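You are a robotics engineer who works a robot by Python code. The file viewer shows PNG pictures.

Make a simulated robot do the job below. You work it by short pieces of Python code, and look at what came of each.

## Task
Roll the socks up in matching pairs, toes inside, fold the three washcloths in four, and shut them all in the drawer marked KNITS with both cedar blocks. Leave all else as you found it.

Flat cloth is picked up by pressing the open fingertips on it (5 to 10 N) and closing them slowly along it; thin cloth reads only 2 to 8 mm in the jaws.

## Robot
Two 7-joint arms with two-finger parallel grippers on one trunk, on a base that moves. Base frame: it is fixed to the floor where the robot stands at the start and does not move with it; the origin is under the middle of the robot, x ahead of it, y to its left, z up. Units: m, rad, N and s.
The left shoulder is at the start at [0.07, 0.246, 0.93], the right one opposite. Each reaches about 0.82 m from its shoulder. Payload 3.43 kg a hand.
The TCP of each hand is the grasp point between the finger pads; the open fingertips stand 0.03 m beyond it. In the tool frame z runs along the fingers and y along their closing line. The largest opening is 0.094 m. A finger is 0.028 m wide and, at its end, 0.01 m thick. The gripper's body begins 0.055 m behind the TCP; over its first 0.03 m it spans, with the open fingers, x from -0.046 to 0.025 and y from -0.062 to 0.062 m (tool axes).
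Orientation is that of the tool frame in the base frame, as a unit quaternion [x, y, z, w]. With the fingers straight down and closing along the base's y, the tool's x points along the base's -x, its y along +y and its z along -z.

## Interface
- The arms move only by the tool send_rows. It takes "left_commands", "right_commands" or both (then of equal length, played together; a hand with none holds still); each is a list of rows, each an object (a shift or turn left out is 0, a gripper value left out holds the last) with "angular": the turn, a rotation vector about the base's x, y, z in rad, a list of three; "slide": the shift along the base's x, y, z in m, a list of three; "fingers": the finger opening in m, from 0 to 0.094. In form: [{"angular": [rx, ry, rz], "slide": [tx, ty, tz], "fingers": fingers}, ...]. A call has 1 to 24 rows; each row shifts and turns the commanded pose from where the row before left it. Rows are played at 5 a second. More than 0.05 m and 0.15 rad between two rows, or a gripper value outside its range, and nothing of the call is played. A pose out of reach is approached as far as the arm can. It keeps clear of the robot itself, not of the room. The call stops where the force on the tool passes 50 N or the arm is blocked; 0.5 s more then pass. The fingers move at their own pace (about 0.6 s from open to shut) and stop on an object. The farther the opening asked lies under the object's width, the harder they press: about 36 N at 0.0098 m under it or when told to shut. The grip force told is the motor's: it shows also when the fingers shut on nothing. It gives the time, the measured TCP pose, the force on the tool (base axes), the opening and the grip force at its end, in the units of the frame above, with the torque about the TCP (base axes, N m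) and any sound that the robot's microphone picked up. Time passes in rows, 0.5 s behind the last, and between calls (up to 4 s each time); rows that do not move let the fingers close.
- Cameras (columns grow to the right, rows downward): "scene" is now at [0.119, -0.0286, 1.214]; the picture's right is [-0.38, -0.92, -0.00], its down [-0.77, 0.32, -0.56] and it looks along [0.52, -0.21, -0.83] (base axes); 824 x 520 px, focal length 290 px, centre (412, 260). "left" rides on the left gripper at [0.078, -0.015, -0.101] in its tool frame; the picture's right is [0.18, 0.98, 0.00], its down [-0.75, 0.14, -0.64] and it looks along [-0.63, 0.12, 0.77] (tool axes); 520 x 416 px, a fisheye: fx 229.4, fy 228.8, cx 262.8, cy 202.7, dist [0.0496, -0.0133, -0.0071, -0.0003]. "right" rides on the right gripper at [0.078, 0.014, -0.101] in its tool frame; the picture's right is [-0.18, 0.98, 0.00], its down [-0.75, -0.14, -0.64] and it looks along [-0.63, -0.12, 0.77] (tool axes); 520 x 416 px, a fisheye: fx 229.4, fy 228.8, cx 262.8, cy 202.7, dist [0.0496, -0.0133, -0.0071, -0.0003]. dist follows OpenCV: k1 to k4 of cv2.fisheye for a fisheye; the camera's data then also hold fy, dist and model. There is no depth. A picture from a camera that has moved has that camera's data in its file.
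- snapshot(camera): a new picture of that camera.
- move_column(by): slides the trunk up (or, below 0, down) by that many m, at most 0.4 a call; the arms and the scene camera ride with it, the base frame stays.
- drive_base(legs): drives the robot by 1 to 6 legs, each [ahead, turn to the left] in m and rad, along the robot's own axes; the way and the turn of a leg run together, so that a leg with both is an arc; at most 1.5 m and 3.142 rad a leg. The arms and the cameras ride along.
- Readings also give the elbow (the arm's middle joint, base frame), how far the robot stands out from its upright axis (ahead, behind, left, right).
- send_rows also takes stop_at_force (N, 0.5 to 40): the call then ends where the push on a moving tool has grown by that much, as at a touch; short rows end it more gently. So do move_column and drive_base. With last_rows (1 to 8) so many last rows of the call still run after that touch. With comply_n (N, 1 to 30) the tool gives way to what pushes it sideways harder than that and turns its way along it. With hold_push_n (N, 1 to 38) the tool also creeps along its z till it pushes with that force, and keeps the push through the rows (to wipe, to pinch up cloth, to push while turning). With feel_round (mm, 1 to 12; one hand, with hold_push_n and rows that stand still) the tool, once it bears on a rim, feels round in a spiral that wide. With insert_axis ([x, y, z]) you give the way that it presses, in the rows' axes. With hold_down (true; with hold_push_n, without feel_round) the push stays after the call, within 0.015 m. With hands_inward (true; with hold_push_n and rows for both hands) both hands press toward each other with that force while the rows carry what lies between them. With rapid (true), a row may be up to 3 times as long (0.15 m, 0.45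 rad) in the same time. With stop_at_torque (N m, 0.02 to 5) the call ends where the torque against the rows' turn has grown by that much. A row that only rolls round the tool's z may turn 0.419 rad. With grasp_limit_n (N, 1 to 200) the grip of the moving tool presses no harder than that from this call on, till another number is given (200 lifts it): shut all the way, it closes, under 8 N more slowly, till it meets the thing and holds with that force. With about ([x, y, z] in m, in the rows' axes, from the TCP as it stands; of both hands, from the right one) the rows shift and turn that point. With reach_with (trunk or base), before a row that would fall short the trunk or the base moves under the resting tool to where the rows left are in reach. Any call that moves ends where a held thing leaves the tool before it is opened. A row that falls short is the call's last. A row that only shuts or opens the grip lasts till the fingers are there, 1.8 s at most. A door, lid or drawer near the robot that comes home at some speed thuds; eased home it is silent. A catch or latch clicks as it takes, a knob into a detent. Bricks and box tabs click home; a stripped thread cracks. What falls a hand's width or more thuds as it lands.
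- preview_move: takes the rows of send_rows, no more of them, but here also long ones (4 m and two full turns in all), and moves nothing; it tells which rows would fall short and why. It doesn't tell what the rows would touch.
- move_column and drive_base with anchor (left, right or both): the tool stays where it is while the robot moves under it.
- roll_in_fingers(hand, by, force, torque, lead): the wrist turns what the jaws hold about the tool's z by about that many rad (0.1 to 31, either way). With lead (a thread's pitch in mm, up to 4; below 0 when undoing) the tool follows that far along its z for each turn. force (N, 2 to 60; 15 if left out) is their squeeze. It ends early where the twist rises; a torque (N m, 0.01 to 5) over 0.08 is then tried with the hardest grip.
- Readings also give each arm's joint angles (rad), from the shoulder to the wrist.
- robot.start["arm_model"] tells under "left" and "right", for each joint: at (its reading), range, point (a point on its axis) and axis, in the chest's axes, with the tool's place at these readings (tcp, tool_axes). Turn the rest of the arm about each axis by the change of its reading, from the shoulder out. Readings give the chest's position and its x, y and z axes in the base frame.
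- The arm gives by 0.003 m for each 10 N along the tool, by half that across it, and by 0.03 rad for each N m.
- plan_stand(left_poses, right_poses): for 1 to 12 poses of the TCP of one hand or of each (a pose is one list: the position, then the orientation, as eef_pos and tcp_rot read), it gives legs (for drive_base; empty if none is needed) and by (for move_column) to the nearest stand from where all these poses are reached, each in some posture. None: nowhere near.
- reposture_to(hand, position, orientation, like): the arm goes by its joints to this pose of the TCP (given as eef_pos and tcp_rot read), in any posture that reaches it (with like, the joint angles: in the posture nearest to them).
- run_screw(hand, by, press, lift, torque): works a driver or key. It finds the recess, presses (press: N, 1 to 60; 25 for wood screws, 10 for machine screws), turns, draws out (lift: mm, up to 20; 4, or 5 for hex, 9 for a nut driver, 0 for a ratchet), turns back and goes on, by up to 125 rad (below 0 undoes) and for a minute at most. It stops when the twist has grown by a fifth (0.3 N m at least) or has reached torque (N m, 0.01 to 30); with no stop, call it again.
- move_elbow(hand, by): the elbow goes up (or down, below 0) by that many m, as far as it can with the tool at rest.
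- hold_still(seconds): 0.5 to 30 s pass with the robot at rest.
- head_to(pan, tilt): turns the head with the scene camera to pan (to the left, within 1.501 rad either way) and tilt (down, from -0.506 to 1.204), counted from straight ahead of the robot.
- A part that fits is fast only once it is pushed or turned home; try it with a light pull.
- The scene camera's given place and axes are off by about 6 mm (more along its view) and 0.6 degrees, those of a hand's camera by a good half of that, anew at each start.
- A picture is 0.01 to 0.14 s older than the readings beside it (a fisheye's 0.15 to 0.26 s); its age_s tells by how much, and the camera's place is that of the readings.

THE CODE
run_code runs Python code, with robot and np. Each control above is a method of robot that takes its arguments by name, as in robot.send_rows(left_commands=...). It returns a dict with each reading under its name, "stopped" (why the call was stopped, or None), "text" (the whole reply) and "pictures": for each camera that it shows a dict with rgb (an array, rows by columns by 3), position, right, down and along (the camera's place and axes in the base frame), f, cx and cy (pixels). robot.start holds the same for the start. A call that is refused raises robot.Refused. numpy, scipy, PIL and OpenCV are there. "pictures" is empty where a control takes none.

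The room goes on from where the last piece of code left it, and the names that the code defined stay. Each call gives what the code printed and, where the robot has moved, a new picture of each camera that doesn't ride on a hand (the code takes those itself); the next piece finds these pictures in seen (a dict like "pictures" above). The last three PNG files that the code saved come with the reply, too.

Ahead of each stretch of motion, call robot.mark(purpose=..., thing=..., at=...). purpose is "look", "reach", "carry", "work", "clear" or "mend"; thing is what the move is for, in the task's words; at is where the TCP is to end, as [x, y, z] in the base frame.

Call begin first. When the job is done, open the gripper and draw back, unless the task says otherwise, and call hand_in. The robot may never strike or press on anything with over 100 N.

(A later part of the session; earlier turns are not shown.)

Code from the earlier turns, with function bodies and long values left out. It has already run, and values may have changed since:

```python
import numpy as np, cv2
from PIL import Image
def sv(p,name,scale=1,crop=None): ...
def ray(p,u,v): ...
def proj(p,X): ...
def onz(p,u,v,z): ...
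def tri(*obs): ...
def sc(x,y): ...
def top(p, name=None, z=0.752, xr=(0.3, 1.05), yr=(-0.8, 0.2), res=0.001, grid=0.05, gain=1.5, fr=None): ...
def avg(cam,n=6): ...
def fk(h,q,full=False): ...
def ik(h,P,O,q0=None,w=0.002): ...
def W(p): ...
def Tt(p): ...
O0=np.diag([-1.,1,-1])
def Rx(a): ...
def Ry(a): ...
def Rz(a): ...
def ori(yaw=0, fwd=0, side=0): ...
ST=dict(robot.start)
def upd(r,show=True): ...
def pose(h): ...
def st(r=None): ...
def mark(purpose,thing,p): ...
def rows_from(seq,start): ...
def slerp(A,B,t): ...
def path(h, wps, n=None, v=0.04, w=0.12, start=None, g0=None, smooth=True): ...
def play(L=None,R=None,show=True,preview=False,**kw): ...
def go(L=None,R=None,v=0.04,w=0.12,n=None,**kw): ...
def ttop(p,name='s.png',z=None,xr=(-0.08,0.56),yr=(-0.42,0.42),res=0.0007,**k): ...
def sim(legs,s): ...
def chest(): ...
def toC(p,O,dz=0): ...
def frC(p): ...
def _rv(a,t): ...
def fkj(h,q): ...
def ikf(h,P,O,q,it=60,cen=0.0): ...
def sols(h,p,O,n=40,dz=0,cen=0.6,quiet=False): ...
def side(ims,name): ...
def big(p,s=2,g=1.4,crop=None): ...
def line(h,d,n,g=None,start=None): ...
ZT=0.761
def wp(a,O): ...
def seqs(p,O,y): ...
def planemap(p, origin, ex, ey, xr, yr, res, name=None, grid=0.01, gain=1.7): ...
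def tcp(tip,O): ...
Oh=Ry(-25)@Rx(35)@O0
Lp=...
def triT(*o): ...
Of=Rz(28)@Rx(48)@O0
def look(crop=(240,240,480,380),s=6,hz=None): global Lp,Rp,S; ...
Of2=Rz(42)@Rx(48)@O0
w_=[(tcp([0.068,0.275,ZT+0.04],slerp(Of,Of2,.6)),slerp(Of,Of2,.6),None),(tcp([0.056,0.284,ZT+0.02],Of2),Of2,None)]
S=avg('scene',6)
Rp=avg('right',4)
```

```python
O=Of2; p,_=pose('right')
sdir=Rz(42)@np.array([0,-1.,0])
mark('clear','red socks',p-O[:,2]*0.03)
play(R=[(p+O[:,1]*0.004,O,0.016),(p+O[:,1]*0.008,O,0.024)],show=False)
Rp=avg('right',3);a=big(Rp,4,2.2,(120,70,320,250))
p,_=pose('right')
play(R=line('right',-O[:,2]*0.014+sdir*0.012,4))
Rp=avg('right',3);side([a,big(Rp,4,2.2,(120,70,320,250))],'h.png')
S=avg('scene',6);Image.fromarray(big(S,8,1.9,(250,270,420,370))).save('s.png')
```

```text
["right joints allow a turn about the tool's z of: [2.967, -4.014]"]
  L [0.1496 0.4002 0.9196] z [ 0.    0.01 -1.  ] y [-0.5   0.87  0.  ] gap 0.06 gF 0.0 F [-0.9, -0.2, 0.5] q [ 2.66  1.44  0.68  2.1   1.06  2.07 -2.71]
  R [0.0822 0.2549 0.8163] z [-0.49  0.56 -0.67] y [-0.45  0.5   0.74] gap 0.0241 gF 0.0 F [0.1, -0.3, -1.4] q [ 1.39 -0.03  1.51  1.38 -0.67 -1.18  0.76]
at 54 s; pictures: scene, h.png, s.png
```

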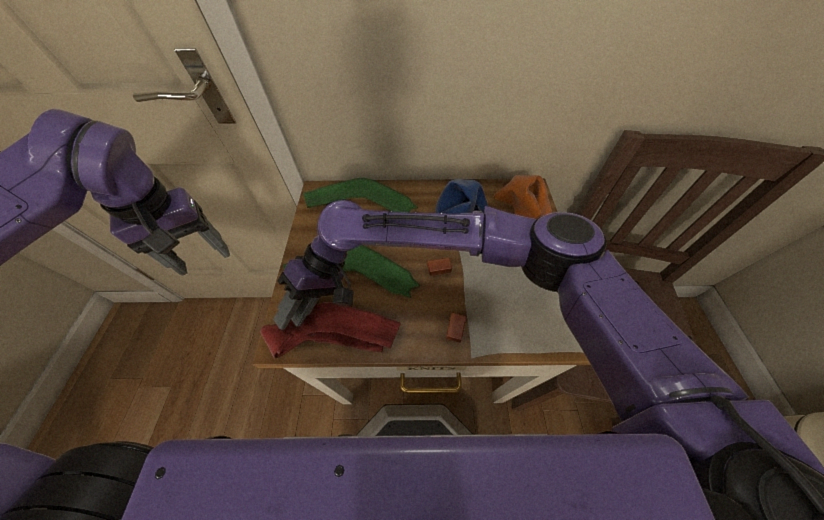

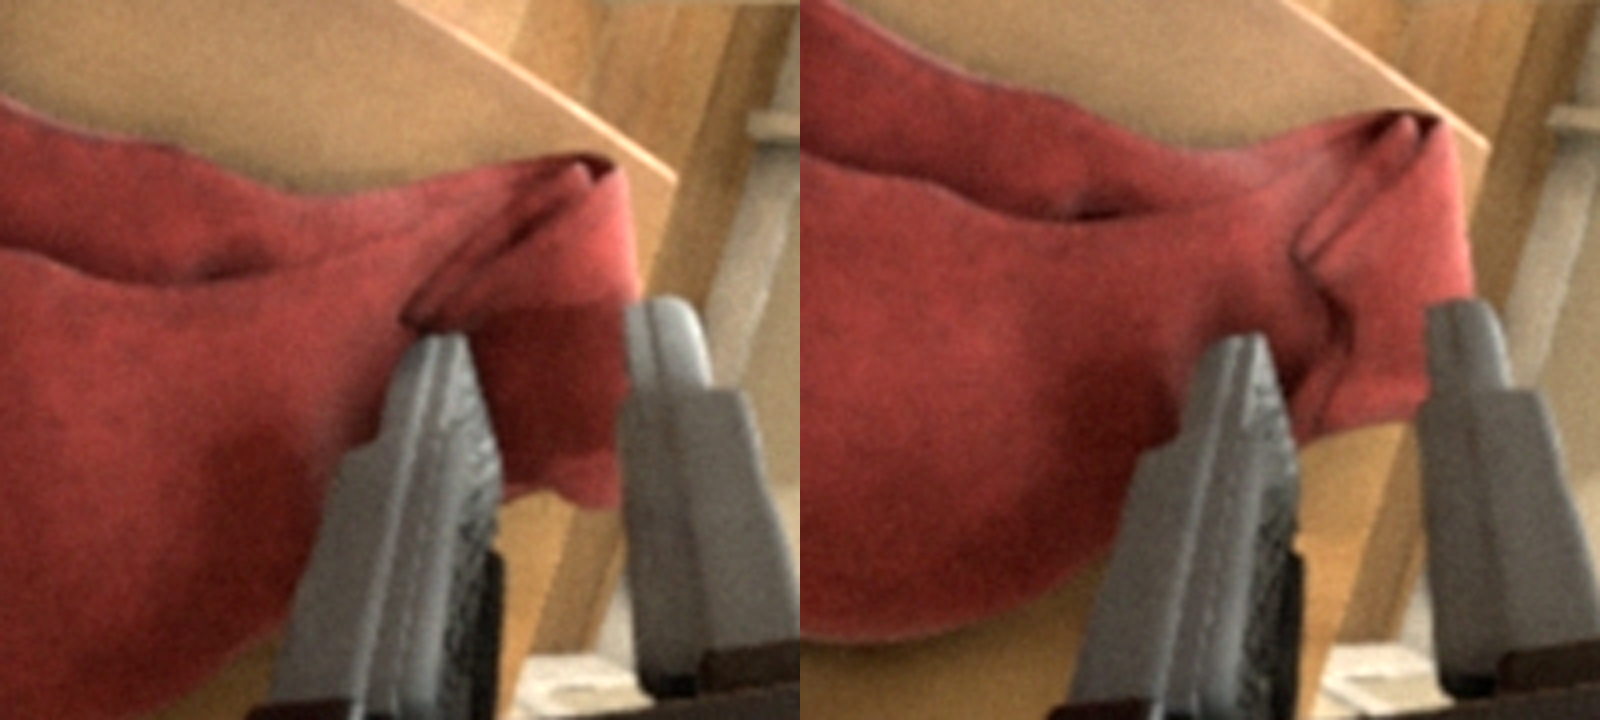

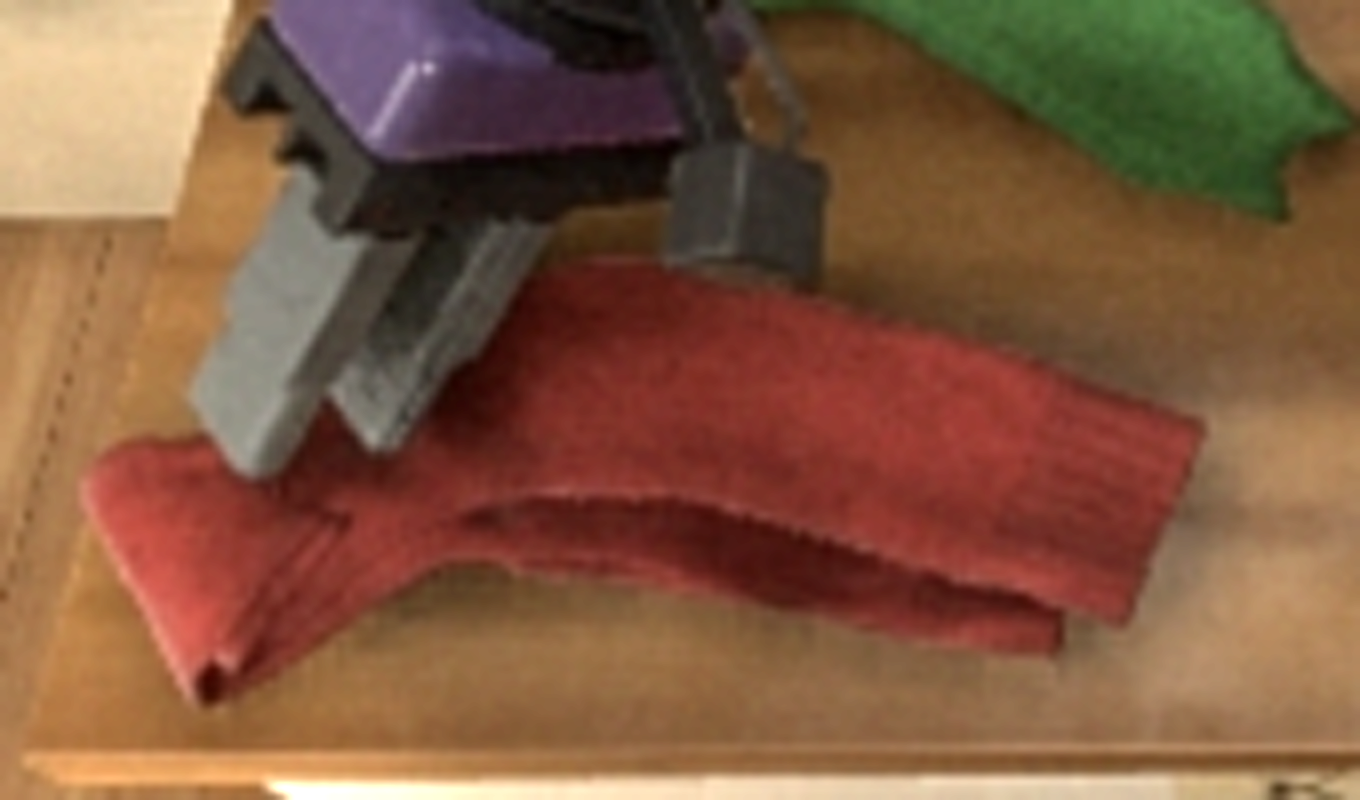

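```python
S=avg('scene',8);Rp=avg('right',6)
def rp(x,y): return (Rp,120+(x-800)/4,70+y/4)
def sp(x,y): return (S,250+x/8,270+y/8)
print('near tip',triT(rp(1297,258),sp(345,517)))
print('loop near top',triT(rp(1438,122),sp(205,665)))
print('loop near bottom',triT(rp(1400,112),sp(205,705)))
ttop(S,'s.png',z=0.772,xr=(-0.02,0.16),yr=(0.16,0.36),res=0.0002,grid=0.01,gain=2.0)
ttop(Rp,'r.png',z=0.772,xr=(-0.02,0.16),yr=(0.16,0.36),res=0.0002,grid=0.01,gain=2.2);
```

```text
near tip (array([0.0468, 0.2621, 0.7759]), [0.0045, 0.0045])
loop near top (array([0.0114, 0.2857, 0.7769]), [0.0038, 0.0038])
loop near bottom (array([0.0068, 0.2915, 0.7603]), [0.0043, 0.0043])
at 54 s; pictures: s.png, r.png
```

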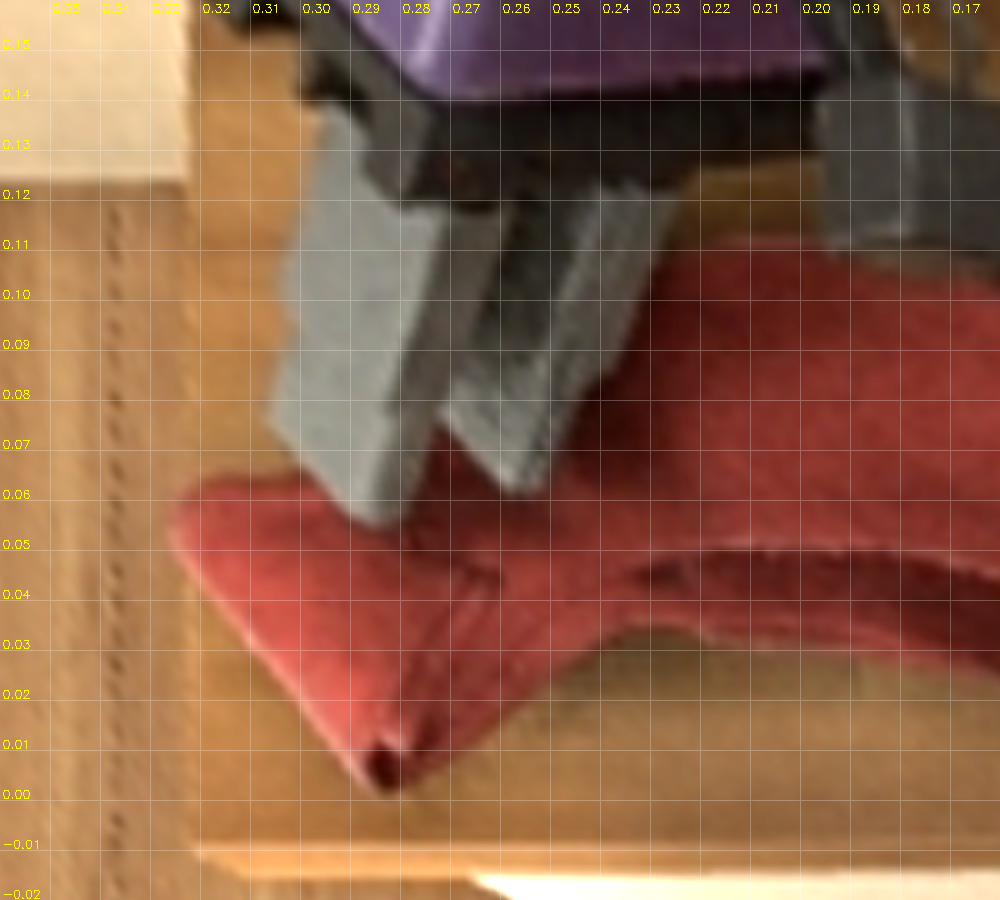

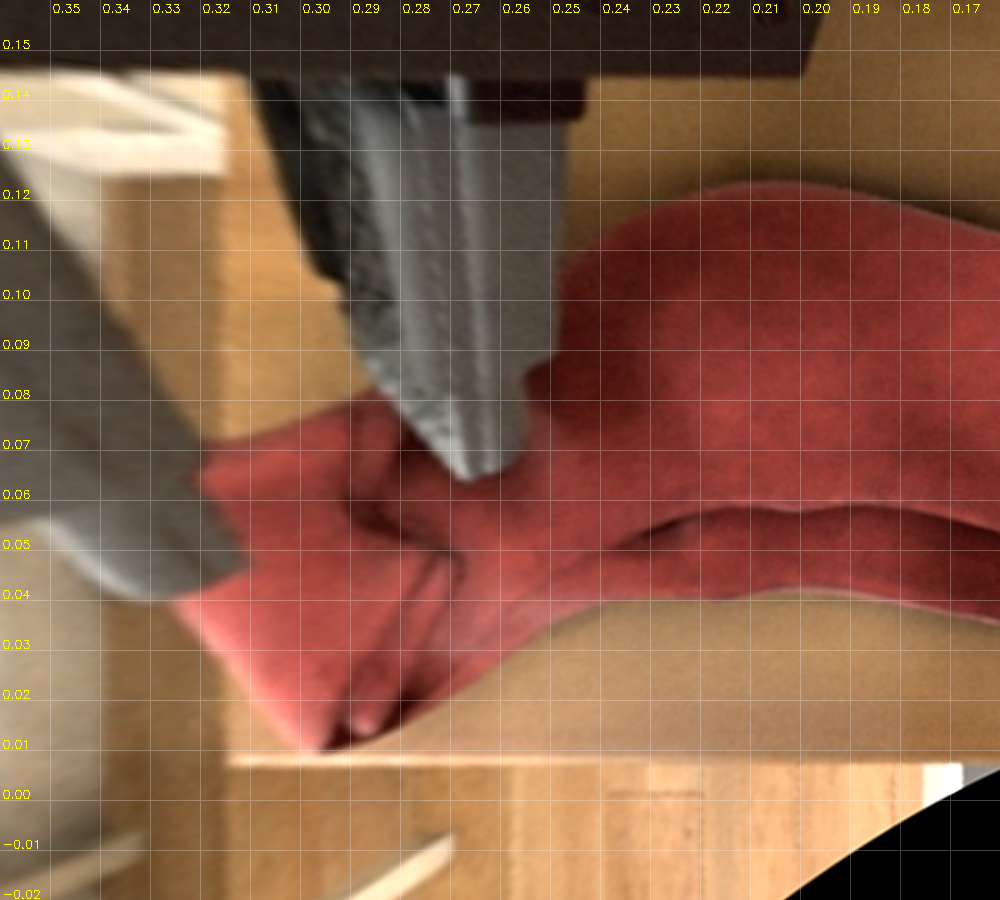

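```python
def Ofr(psi,phi): return Rz(psi)@Rx(phi)@O0
def sa(psi,s,a,h):
    c,s_=np.cos(np.radians(psi)),np.sin(np.radians(psi)); return np.array([s_*s+c*a,-c*s+s_*a,ZT+h])
def piv(psi,s,a,h,phi,g):
    O=Ofr(psi,phi); return (sa(psi,s,a,h)-0.03*O[:,2]+(g/2+0.01)*O[:,1],O,g)
psi=42;A=0.241;sf=-0.158
w_=[piv(psi,sf+0.002,A,0.034,20,0.054),piv(psi,sf,A,0.032,0,0.054),piv(psi,sf,A,0.008,-5,0.054)]
mark('reach','red socks',w_[-1][0])
go(R=w_,v=0.015,w=0.12)
def rlook(name='h.png',crop=(120,60,380,280),sc=(250,270,420,370),s=4,prev=None):
    global S,Rp
    Rp=avg('right',4);a=big(Rp,s,2.1,crop);side(([prev] if prev is not None else [])+[a],name)
    S=avg('scene',6);Image.fromarray(big(S,7,1.9,sc)).save('s.png');return a
a=rlook()
```

```text
["right hand out of reach, approached as far as the arm can: row 6 (row 6: the arm would meet the robot's body; short by 0.005 m and 0.087 rad)", "right joints allow a turn about the tool's z of: [0.0, -2.967]"]
  L [0.1497 0.4002 0.9195] z [-0.    0.01 -1.  ] y [-0.5   0.87  0.01] gap 0.06 gF 0.0 F [-0.8, 0.0, 0.6] q [ 2.66  1.44  0.68  2.1   1.06  2.07 -2.71]
  R [0.0569 0.2976 0.8334] z [-0.18  0.21 -0.96] y [-0.64  0.71  0.28] gap 0.0539 gF 0.0 F [0.7, 0.3, 0.3] q [ 1.77 -0.4   1.37  1.22 -0.71 -1.38  1.18]
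at 56 s; pictures: scene, h.png, s.png
```

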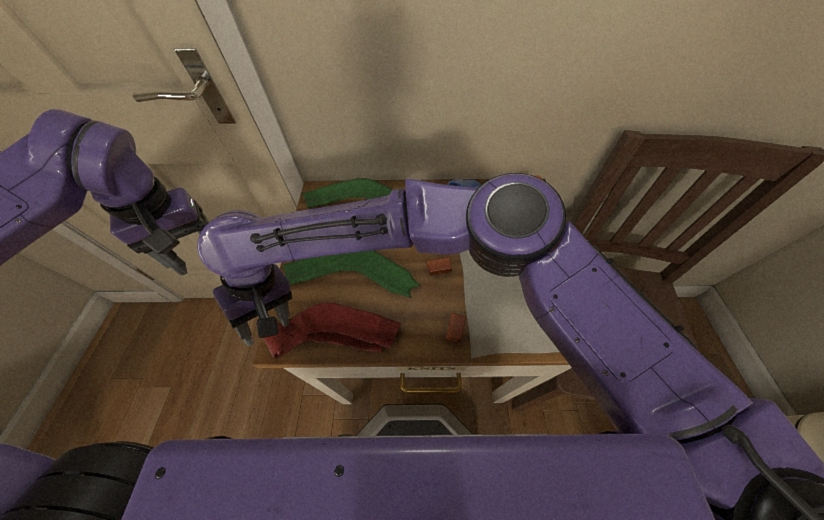

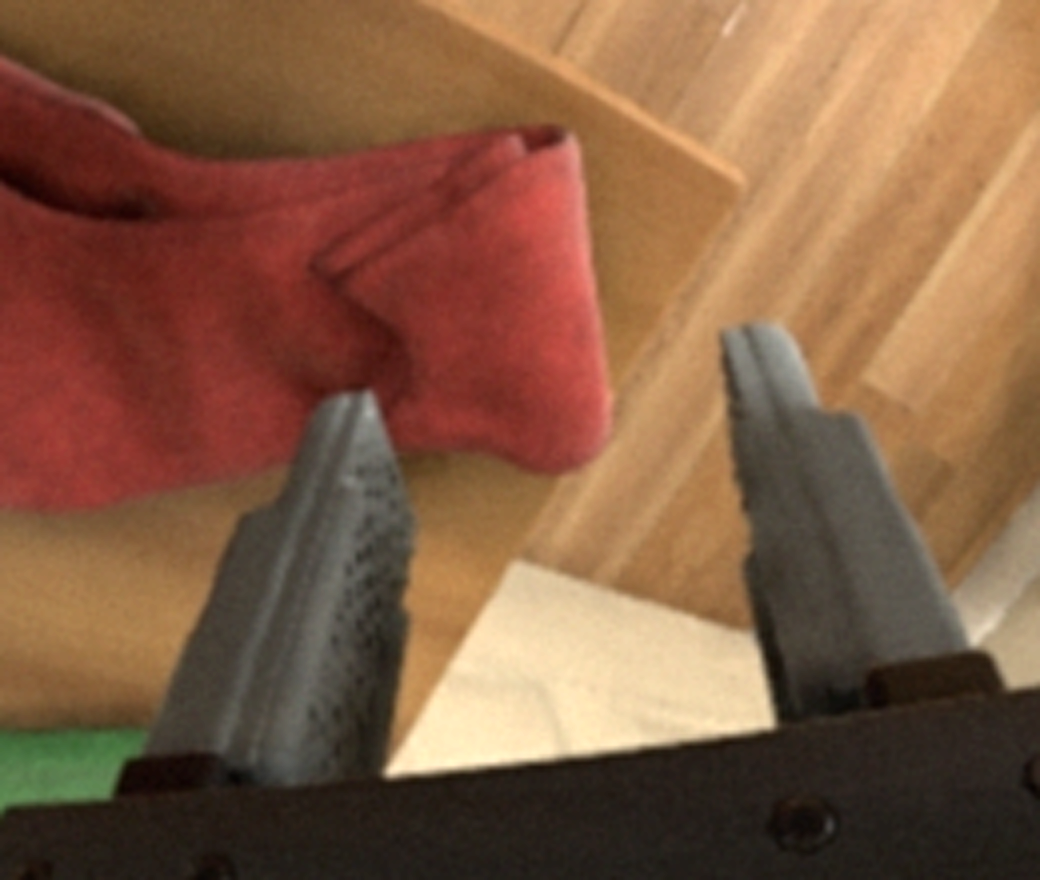

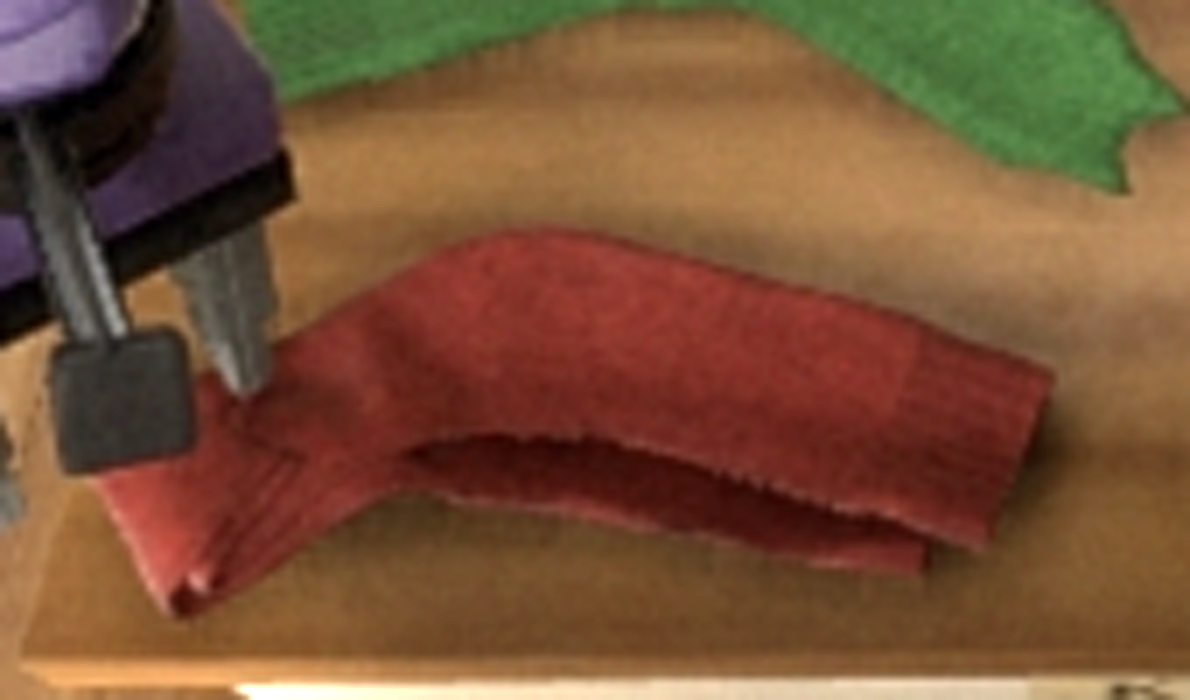

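```python
for dz in (0,0.06,0.12):
    print('dz',dz)
    for (ps_,s,a,phi) in [(42,sf,A,-8),(42,sf,A,-30),(42,sf+0.03,A,48),(0,-0.18,0.085,-25),(0,-0.15,0.085,48),(-15,-0.08,0.03,48)]:
        p,O,g=piv(ps_,s,a,0.008,phi,0.05); P,OO=toC(p,O,dz)
        q,e,pp=ikf('left',P,OO,ST['left_joint angles'],80,0.6); print('  ',p.round(3),phi,round(e,4),q.round(2),(frC(pp[3])+[0,0,dz]).round(2))
```

```text
dz 0
   [0.047 0.308 0.794] -8 0.0456 [ 1.97  1.75  0.97  2.51  0.85  1.66 -2.01] [-0.2   0.57  1.  ]
   [0.043 0.312 0.777] -30 0.0797 [ 1.45  2.09  1.24  2.51  1.11  0.96 -2.13] [-0.31  0.55  1.03]
   [0.093 0.257 0.815] 48 0.0 [ 2.17  0.35  0.64  1.94  1.58  1.97 -2.01] [0.06 0.36 1.17]
   [0.085 0.224 0.781] -25 0.0 [ 2.1   1.38  0.74  2.41  1.39  1.1  -2.55] [-0.11  0.56  1.05]
   [0.085 0.151 0.815] 48 0.0 [ 2.11  0.02  0.91  1.98  1.3   2.04 -2.21] [0.07 0.26 1.16]
   [0.05  0.071 0.815] 48 0.0 [ 2.   -0.18  1.09  1.92  1.12  2.21 -2.3 ] [0.07 0.2  1.13]
dz 0.06
   [0.047 0.308 0.794] -8 0.0132 [ 2.01  1.68  0.68  2.51  0.73  1.45 -1.89] [-0.19  0.57  1.06]
   [0.043 0.312 0.777] -30 0.0172 [ 1.55  1.97  0.93  2.51  0.92  0.81 -2.01] [-0.28  0.56  1.07]
   [0.093 0.257 0.815] 48 0.0 [ 2.    0.34  0.64  1.86  1.52  1.87 -1.92] [0.08 0.36 1.18]
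   [0.085 0.224 0.781] -25 0.0 [ 2.12  1.2   0.5   2.33  1.43  0.78 -2.46] [-0.07  0.55  1.13]
   [0.085 0.151 0.815] 48 0.0 [ 1.91 -0.    0.87  1.91  1.17  2.02 -2.13] [0.09 0.26 1.17]
   [0.05  0.071 0.815] 48 0.0 [ 1.78 -0.2   1.02  1.84  0.94  2.24 -2.26] [0.09 0.2  1.13]
dz 0.12
   [0.047 0.308 0.794] -8 0.0 [ 2.62  1.89 -0.08  2.43  0.47  1.51 -2.01] [-0.21  0.56  1.05]
   [0.043 0.312 0.777] -30 0.0 [ 1.75  1.86  0.57  2.4   0.77  0.66 -1.88] [-0.25  0.56  1.11]
   [0.093 0.257 0.815] 48 0.0 [ 1.81  0.31  0.64  1.76  1.46  1.81 -1.87] [0.09 0.35 1.19]
   [0.085 0.224 0.781] -25 0.0 [ 2.    0.97  0.4   2.21  1.48  0.46 -2.33] [-0.02  0.51  1.2 ]
   [0.085 0.151 0.815] 48 0.0 [ 1.71 -0.01  0.83  1.8   1.03  2.02 -2.1 ] [0.1  0.25 1.17]
   [0.05  0.071 0.815] 48 0.0 [ 1.58 -0.2   0.96  1.73  0.76  2.26 -2.27] [0.09 0.2  1.13]
at 56 s; pictures: none, as the robot has not moved
```

```python
pr,_=pose('right')
mark('clear','red socks',pr+[0,0,0.12])
upd(robot.move_column(by=0.12),False)
tL=piv(psi,sf,A,0.036,0,0.054)
mark('reach','red socks',tL[0])
Rw=[([0.13,-0.20,0.97],ori(0,0,15),0.055)]
nR=len(path('right',Rw))
Ls=path('left',[([0.11,0.38,0.93],ori(36),0.056),tL],n=nR-4); Ls=[(pose('left')[0],pose('left')[1],None)]*4+Ls
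Rs=path('right',Rw,n=len(Ls))
r=play(L=Ls,R=Rs,preview=True)
if 'every row' in r['text']:
    play(L=Ls,R=Rs)
    def llook(name='h.png',crop=(140,60,400,280),sc=(270,270,420,370),s=4,prev=None):
        global S,Lp
        Lp=avg('left',4);a=big(Lp,s,1.9,crop);side(([prev] if prev is not None else [])+[a],name)
        S=avg('scene',6);Image.fromarray(big(S,7,1.9,sc)).save('s.png');return a
    a=llook()
    p,O=pose('left')
    planemap(Lp,sa(psi,0,0,0.011),sa(psi,1,0,0)-sa(psi,0,0,0),sa(psi,0,0,0)-sa(psi,0,1,0),(-0.25,-0.05),(-0.31,-0.16),0.0002,'f.png');
```

```text
every row is in reach
["left joints allow a turn about the tool's z of: [6.283, -4.712]", "right joints allow a turn about the tool's z of: [1.745, -4.363]"]
  L [0.0481 0.3055 0.8274] z [-0.01 -0.   -1.  ] y [-0.67  0.74  0.  ] gap 0.0539 gF 0.0 F [-1.4, 0.5, 0.8] q [ 2.22  1.32  0.38  2.45  0.86  1.31 -1.66]
  R [ 0.1303 -0.1996  0.9703] z [-0.    0.26 -0.97] y [-0.    0.97  0.26] gap 0.0539 gF 0.1 F [0.2, 0.5, -0.8] q [ 2.17  1.34  0.96  2.27 -0.87 -1.5   1.29]
at 61 s; pictures: scene, h.png, s.png, f.png
```

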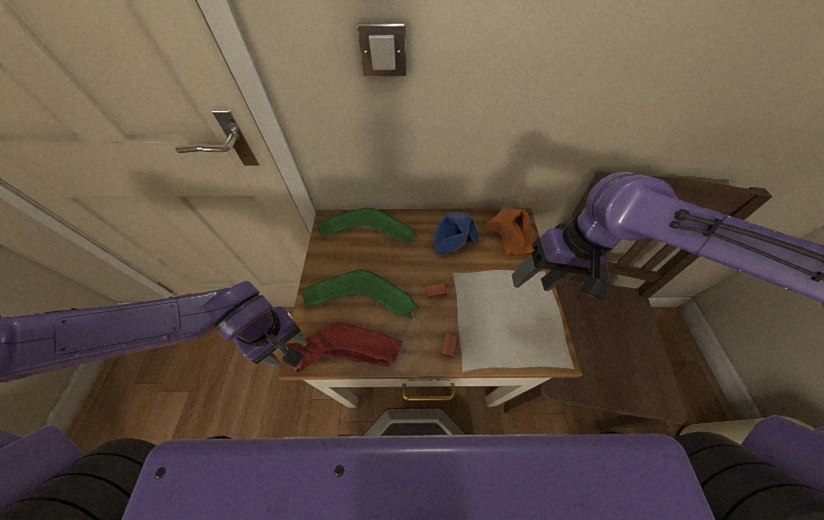

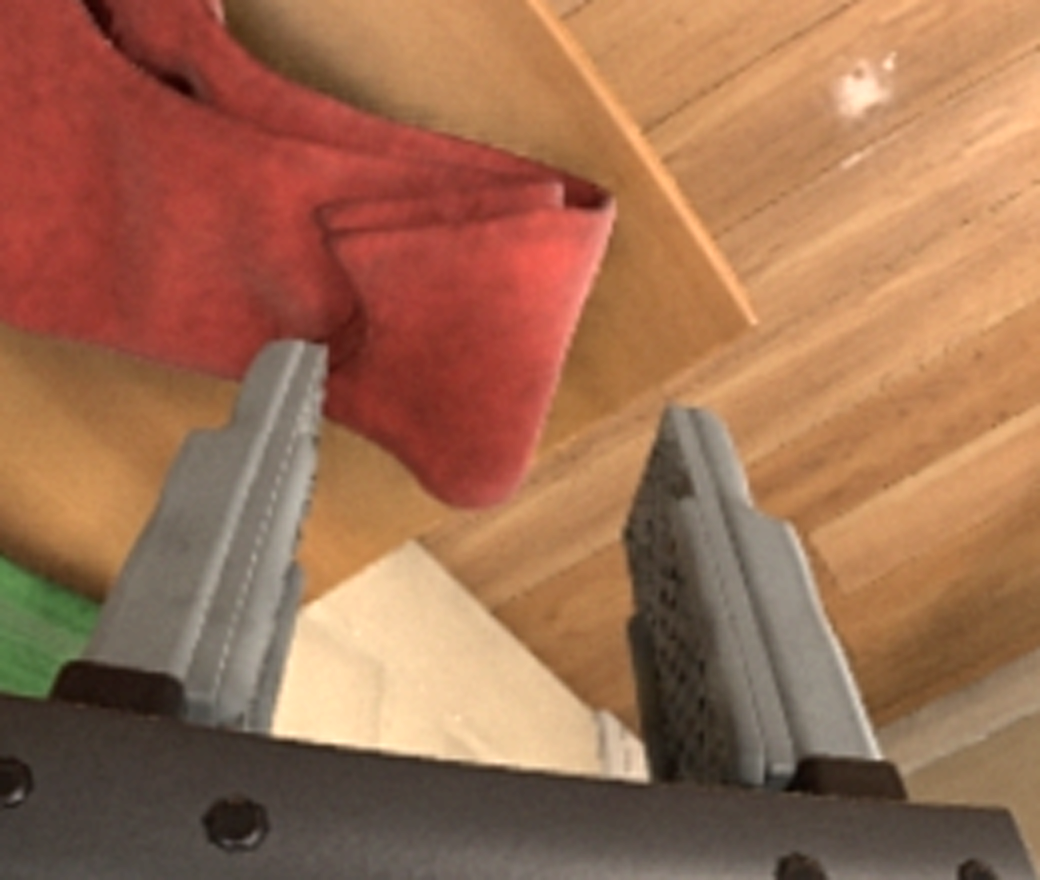

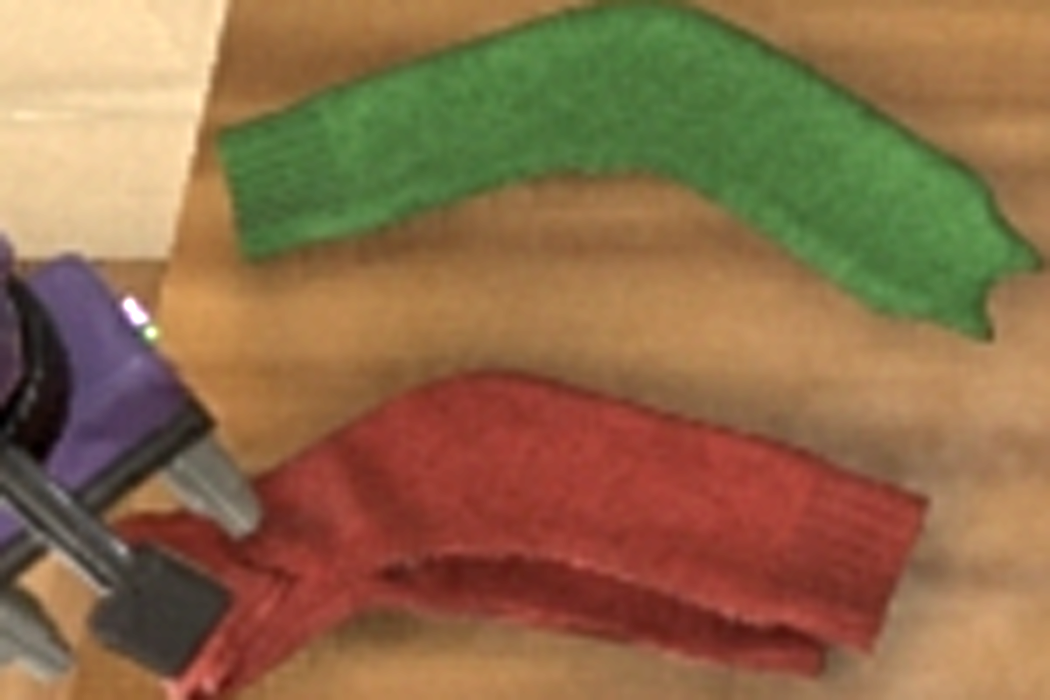

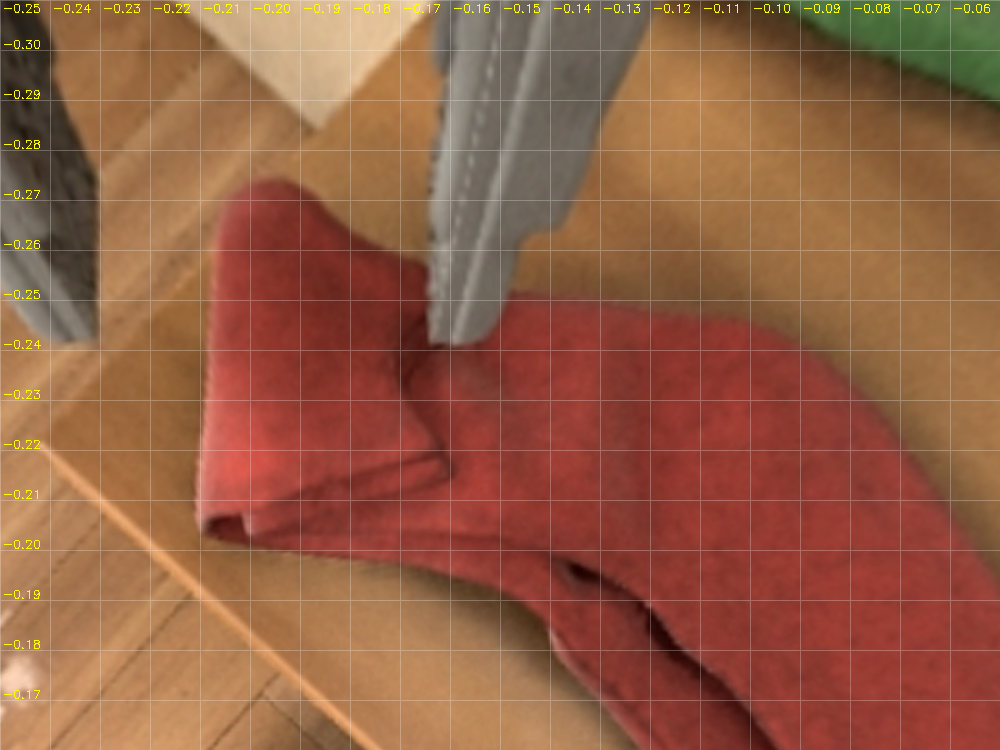

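```python
A=0.235;sf=-0.156
w_=[piv(psi,sf,A,0.007,-4,0.054)]
mark('reach','red socks',w_[-1][0])
go(L=w_,v=0.012,show=False)
seq=[piv(psi,sf,A,0.007,ph,g) for ph,g in [(-4,0.048),(-3,0.043),(1,0.039),(6,0.035),(12,0.031),(17,0.027)]]
mark('work','red socks',seq[-1][0])
a0=llook()
play(L=seq)
a=llook(prev=a0,sc=(270,290,420,390))
```

```text
["left joints allow a turn about the tool's z of: [1.571, -4.887]"]
  L [0.0612 0.2827 0.8039] z [-0.2   0.22 -0.96] y [-0.64  0.71  0.29] gap 0.0273 gF 0.0 F [-1.6, 0.2, 0.2] q [ 1.95  0.83  0.6   2.23  1.12  1.36 -1.52]
  R [ 0.1308 -0.2003  0.9697] z [-0.01  0.26 -0.97] y [0.   0.97 0.26] gap 0.0539 gF 0.0 F [0.0, 0.6, -0.6] q [ 2.17  1.34  0.96  2.27 -0.87 -1.51  1.29]
at 64 s; pictures: scene, s.png
```

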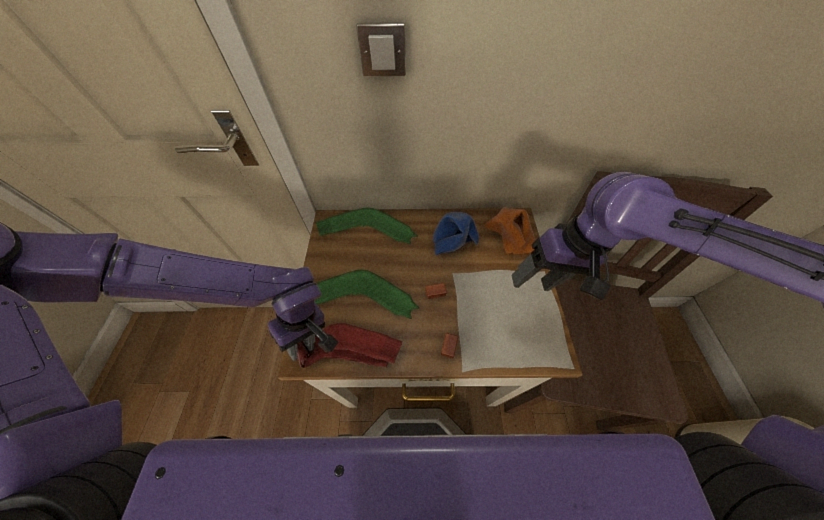

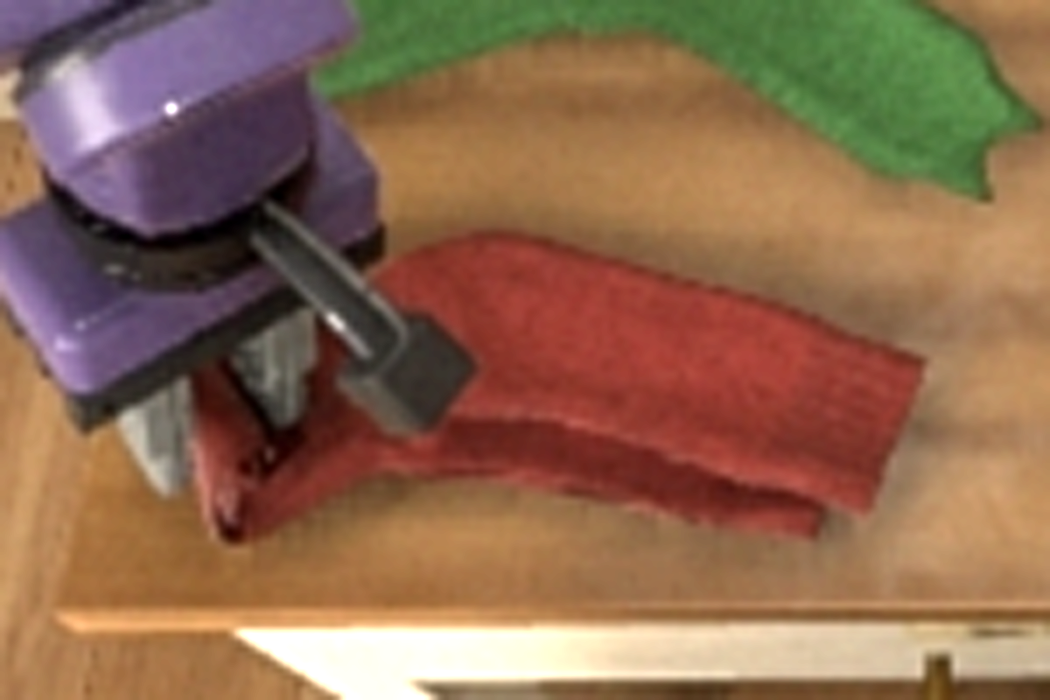

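View /workdir/runs/start0/h.png

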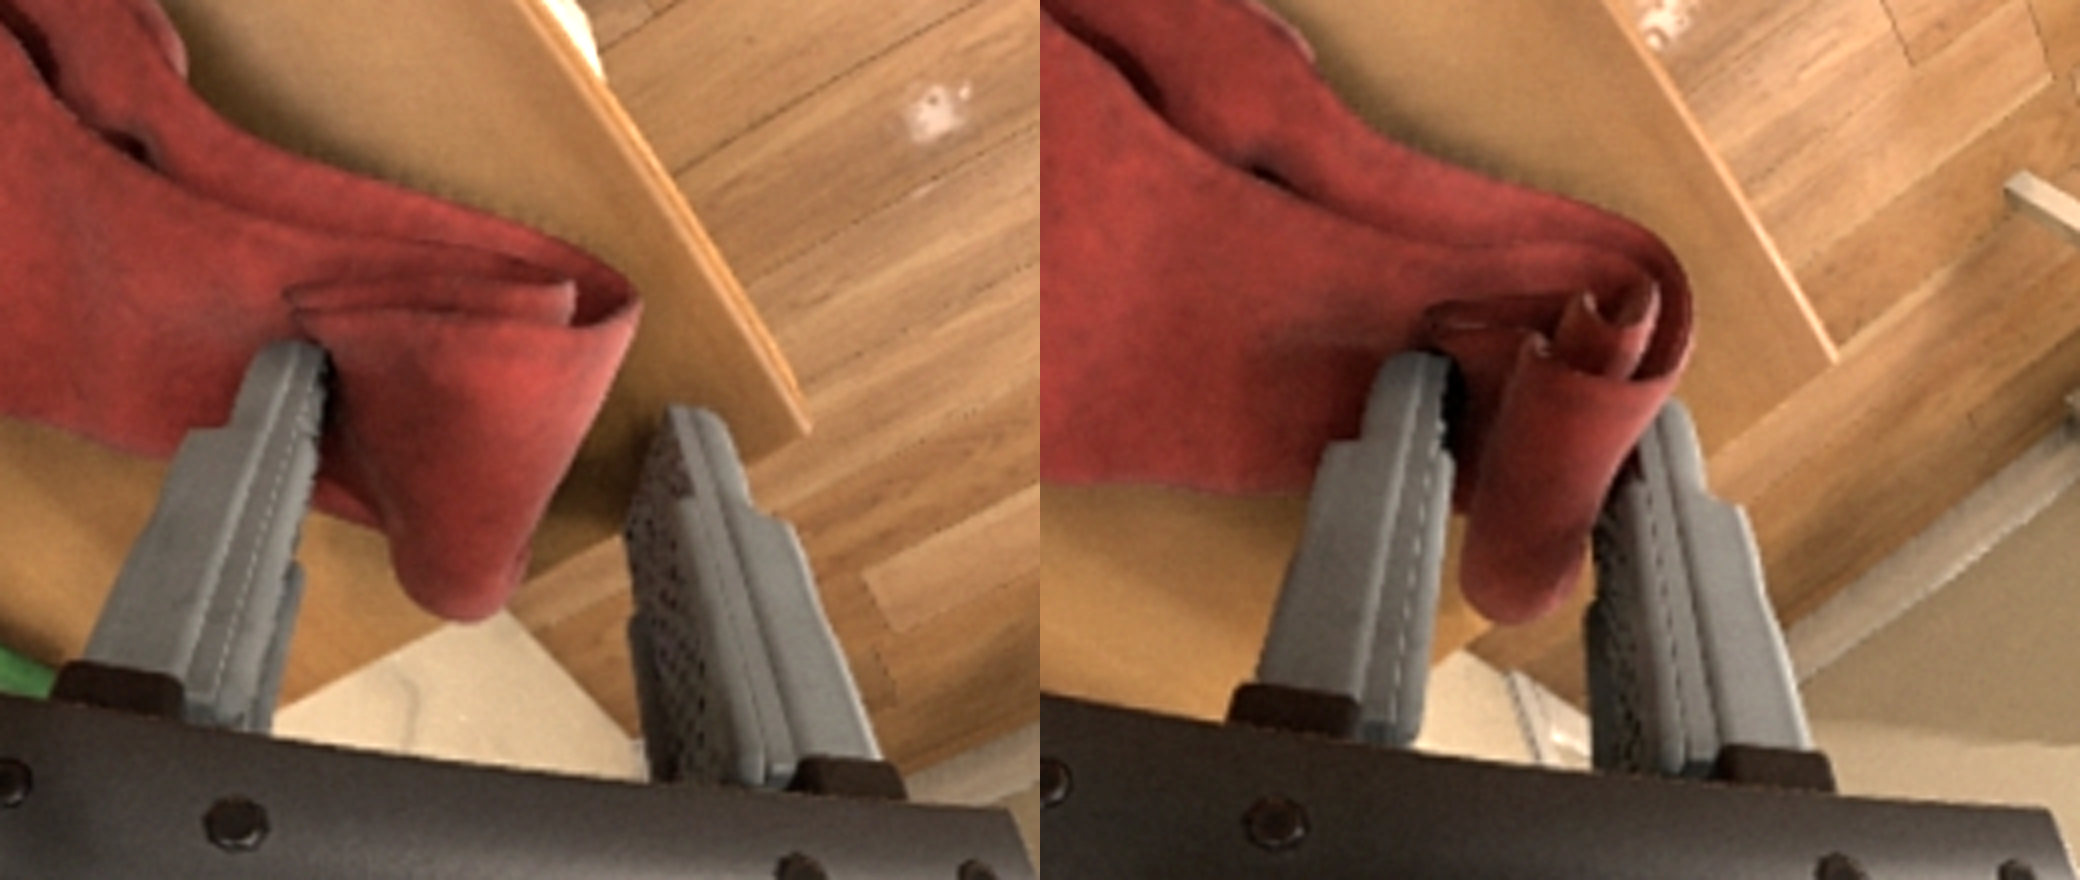

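```python
seq=[piv(psi,s,A,h,ph,g) for s,h,ph,g in [(-0.157,0.011,14,0.027),(-0.164,0.011,12,0.02),(-0.170,0.011,10,0.013),(-0.173,0.011,10,0.008),(-0.173,0.011,10,0.002)]]
mark('work','red socks',seq[-1][0])
play(L=seq)
Lp=avg('left',3);a0=big(Lp,3.5,1.9,(160,60,380,280))
w_=[piv(psi,-0.170,A,0.03,20,0.008),piv(psi,-0.155,A,0.04,45,0.008)]
go(L=[(p,O,None) for p,O,g in w_],v=0.012,w=0.1)
a=llook(prev=a0,sc=(270,290,420,390),crop=(160,60,380,280),s=3.5)
```

```text
["left joints allow a turn about the tool's z of: [1.571, -4.712]"]
  L [0.0549 0.2905 0.8034] z [-0.11  0.13 -0.99] y [-0.66  0.73  0.17] gap 0.0067 gF 25.3 F [-2.2, -0.2, 0.7] q [ 1.99  0.99  0.55  2.32  0.99  1.29 -1.51]
  R [ 0.1306 -0.2002  0.9698] z [-0.    0.26 -0.97] y [0.   0.97 0.26] gap 0.0539 gF 0.0 F [-0.1, 0.6, -0.2] q [ 2.17  1.34  0.96  2.27 -0.87 -1.51  1.29]
["left joints allow a turn about the tool's z of: [1.047, -5.411]"]
  L [0.0788 0.264  0.832 ] z [-0.47  0.53 -0.71] y [-0.47  0.52  0.71] gap 0.0067 gF 24.8 F [-2.6, -0.4, 0.0] q [ 1.87  0.42  0.67  1.89  1.41  1.8  -1.81]
  R [ 0.1305 -0.2     0.9699] z [-0.01  0.26 -0.97] y [0.   0.97 0.26] gap 0.0539 gF 0.0 F [0.0, 0.3, -0.4] q [ 2.17  1.34  0.96  2.27 -0.87 -1.51  1.29]
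at 68 s; pictures: scene, h.png, s.png
```

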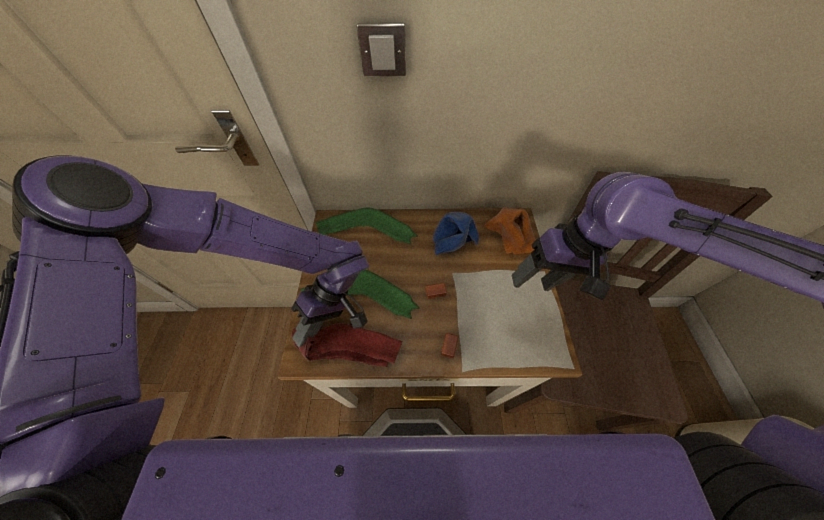

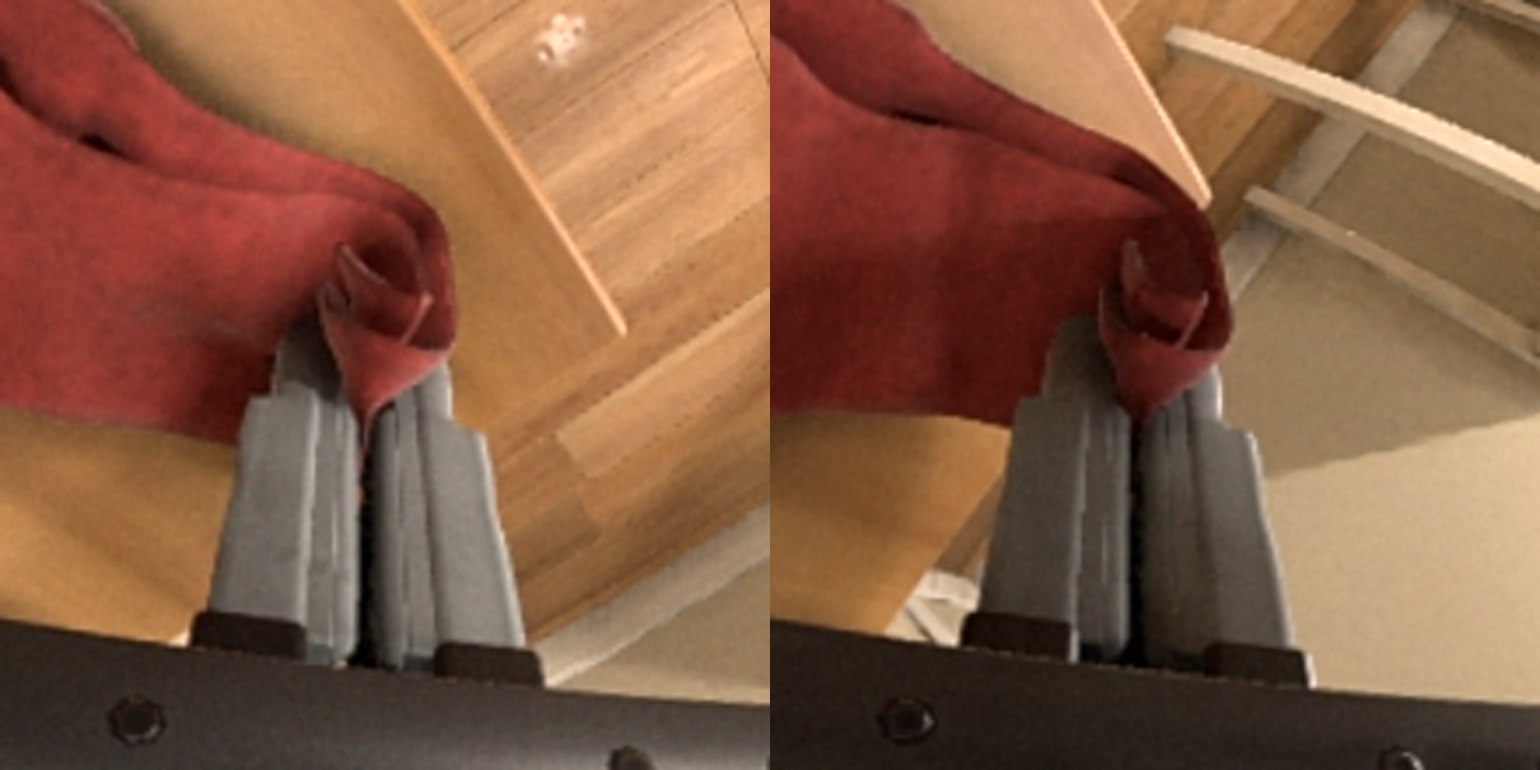

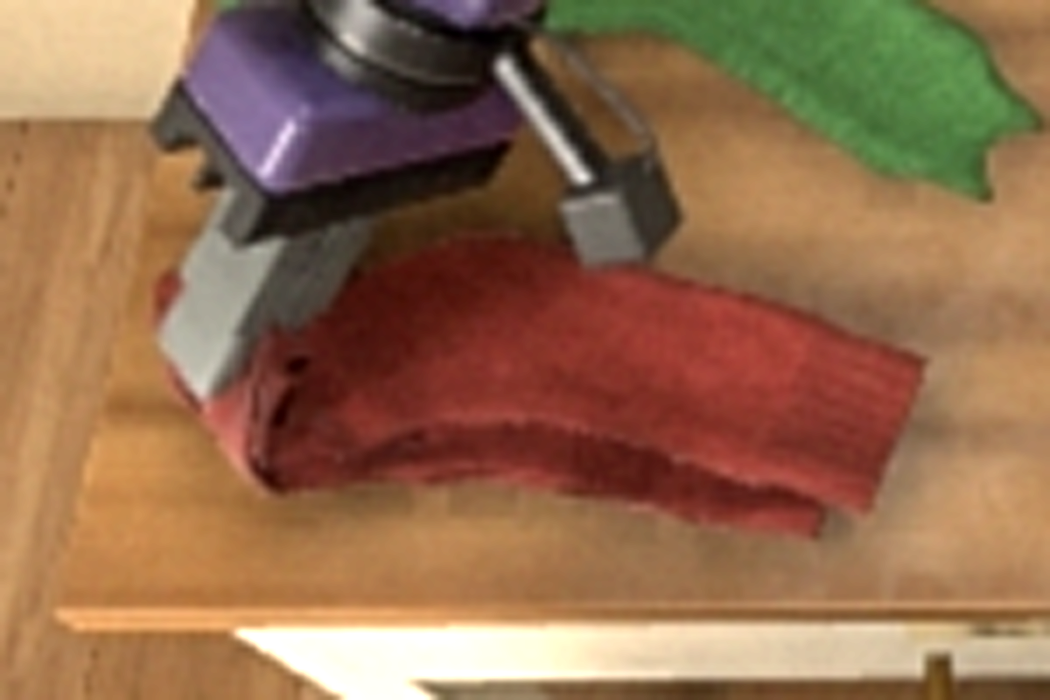

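```python
def pivP(P,psi,phi,g):
    O=Ofr(psi,phi); return (np.asarray(P)-0.03*O[:,2]+(g/2+0.01)*O[:,1],O,g)
def rearP(P,psi,phi,g):  # P = inner tip edge of the rear finger
    O=Ofr(psi,phi); return (np.asarray(P)-0.03*O[:,2]-(g/2)*O[:,1],O,g)
def nog(w): return [(p,O,None) for p,O,g in w]
w_=[pivP(sa(42,-0.14,0.233,0.025),36,52,0.007),pivP(sa(42,-0.131,0.231,0.009),32,52,0.007)]
mark('work','red socks',w_[-1][0])
go(L=nog(w_),v=0.01,w=0.1)
Lp=avg('left',3);a0=big(Lp,3.2,1.9,(160,60,380,280))
p,O=pose('left');Pr=p+0.03*O[:,2]+0.0035*O[:,1];print(Pr-[0,0,ZT])
seq=[rearP(Pr+[0,0,dz],32,ph,g) for dz,ph,g in [(0.003,46,0.013),(0.004,40,0.018),(0.003,33,0.024),(0.002,27,0.03),(0.001,22,0.036),(0.0,18,0.043),(0.0,15,0.05)]]
for p,O,g in seq: print((p+0.03*O[:,2]-(g/2+0.01)*O[:,1]-[0,0,ZT]).round(4))
play(L=seq)
a=llook(prev=a0,sc=(270,290,420,390),crop=(140,60,400,280),s=3.2)
```

```text
["left joints allow a turn about the tool's z of: [1.047, -5.585]"]
  L [0.0925 0.2391 0.7987] z [-0.42  0.67 -0.62] y [-0.33  0.52  0.79] gap 0.0067 gF 24.9 F [-3.2, -1.5, 0.6] q [ 1.75  0.17  0.64  1.69  1.39  1.87 -1.94]
  R [ 0.1305 -0.2001  0.9699] z [-0.01  0.26 -0.97] y [0.   0.97 0.26] gap 0.0539 gF 0.1 F [-0.1, 0.6, -0.1] q [ 2.17  1.34  0.96  2.27 -0.87 -1.51  1.29]
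[0.07874524 0.26093854 0.02197857]
[0.0872 0.2474 0.0084]
[0.0901 0.2427 0.008 ]
[0.0939 0.2368 0.0065]
[0.0976 0.2307 0.0058]
[0.1013 0.2248 0.0057]
[0.1055 0.2182 0.0056]
[0.1095 0.2118 0.0064]
["left joints allow a turn about the tool's z of: [1.396, -5.934]"]
  L [0.0954 0.2334 0.8057] z [-0.14  0.22 -0.97] y [-0.51  0.82  0.26] gap 0.0505 gF 0.1 F [-1.2, 0.5, 0.7] q [ 1.87  0.66  0.74  2.13  1.16  1.36 -1.62]
  R [ 0.1305 -0.2     0.9699] z [-0.    0.26 -0.97] y [0.   0.97 0.26] gap 0.0539 gF 0.0 F [-0.4, 0.3, -0.1] q [ 2.17  1.34  0.96  2.27 -0.87 -1.51  1.29]
at 72 s; pictures: scene, h.png, s.png
```

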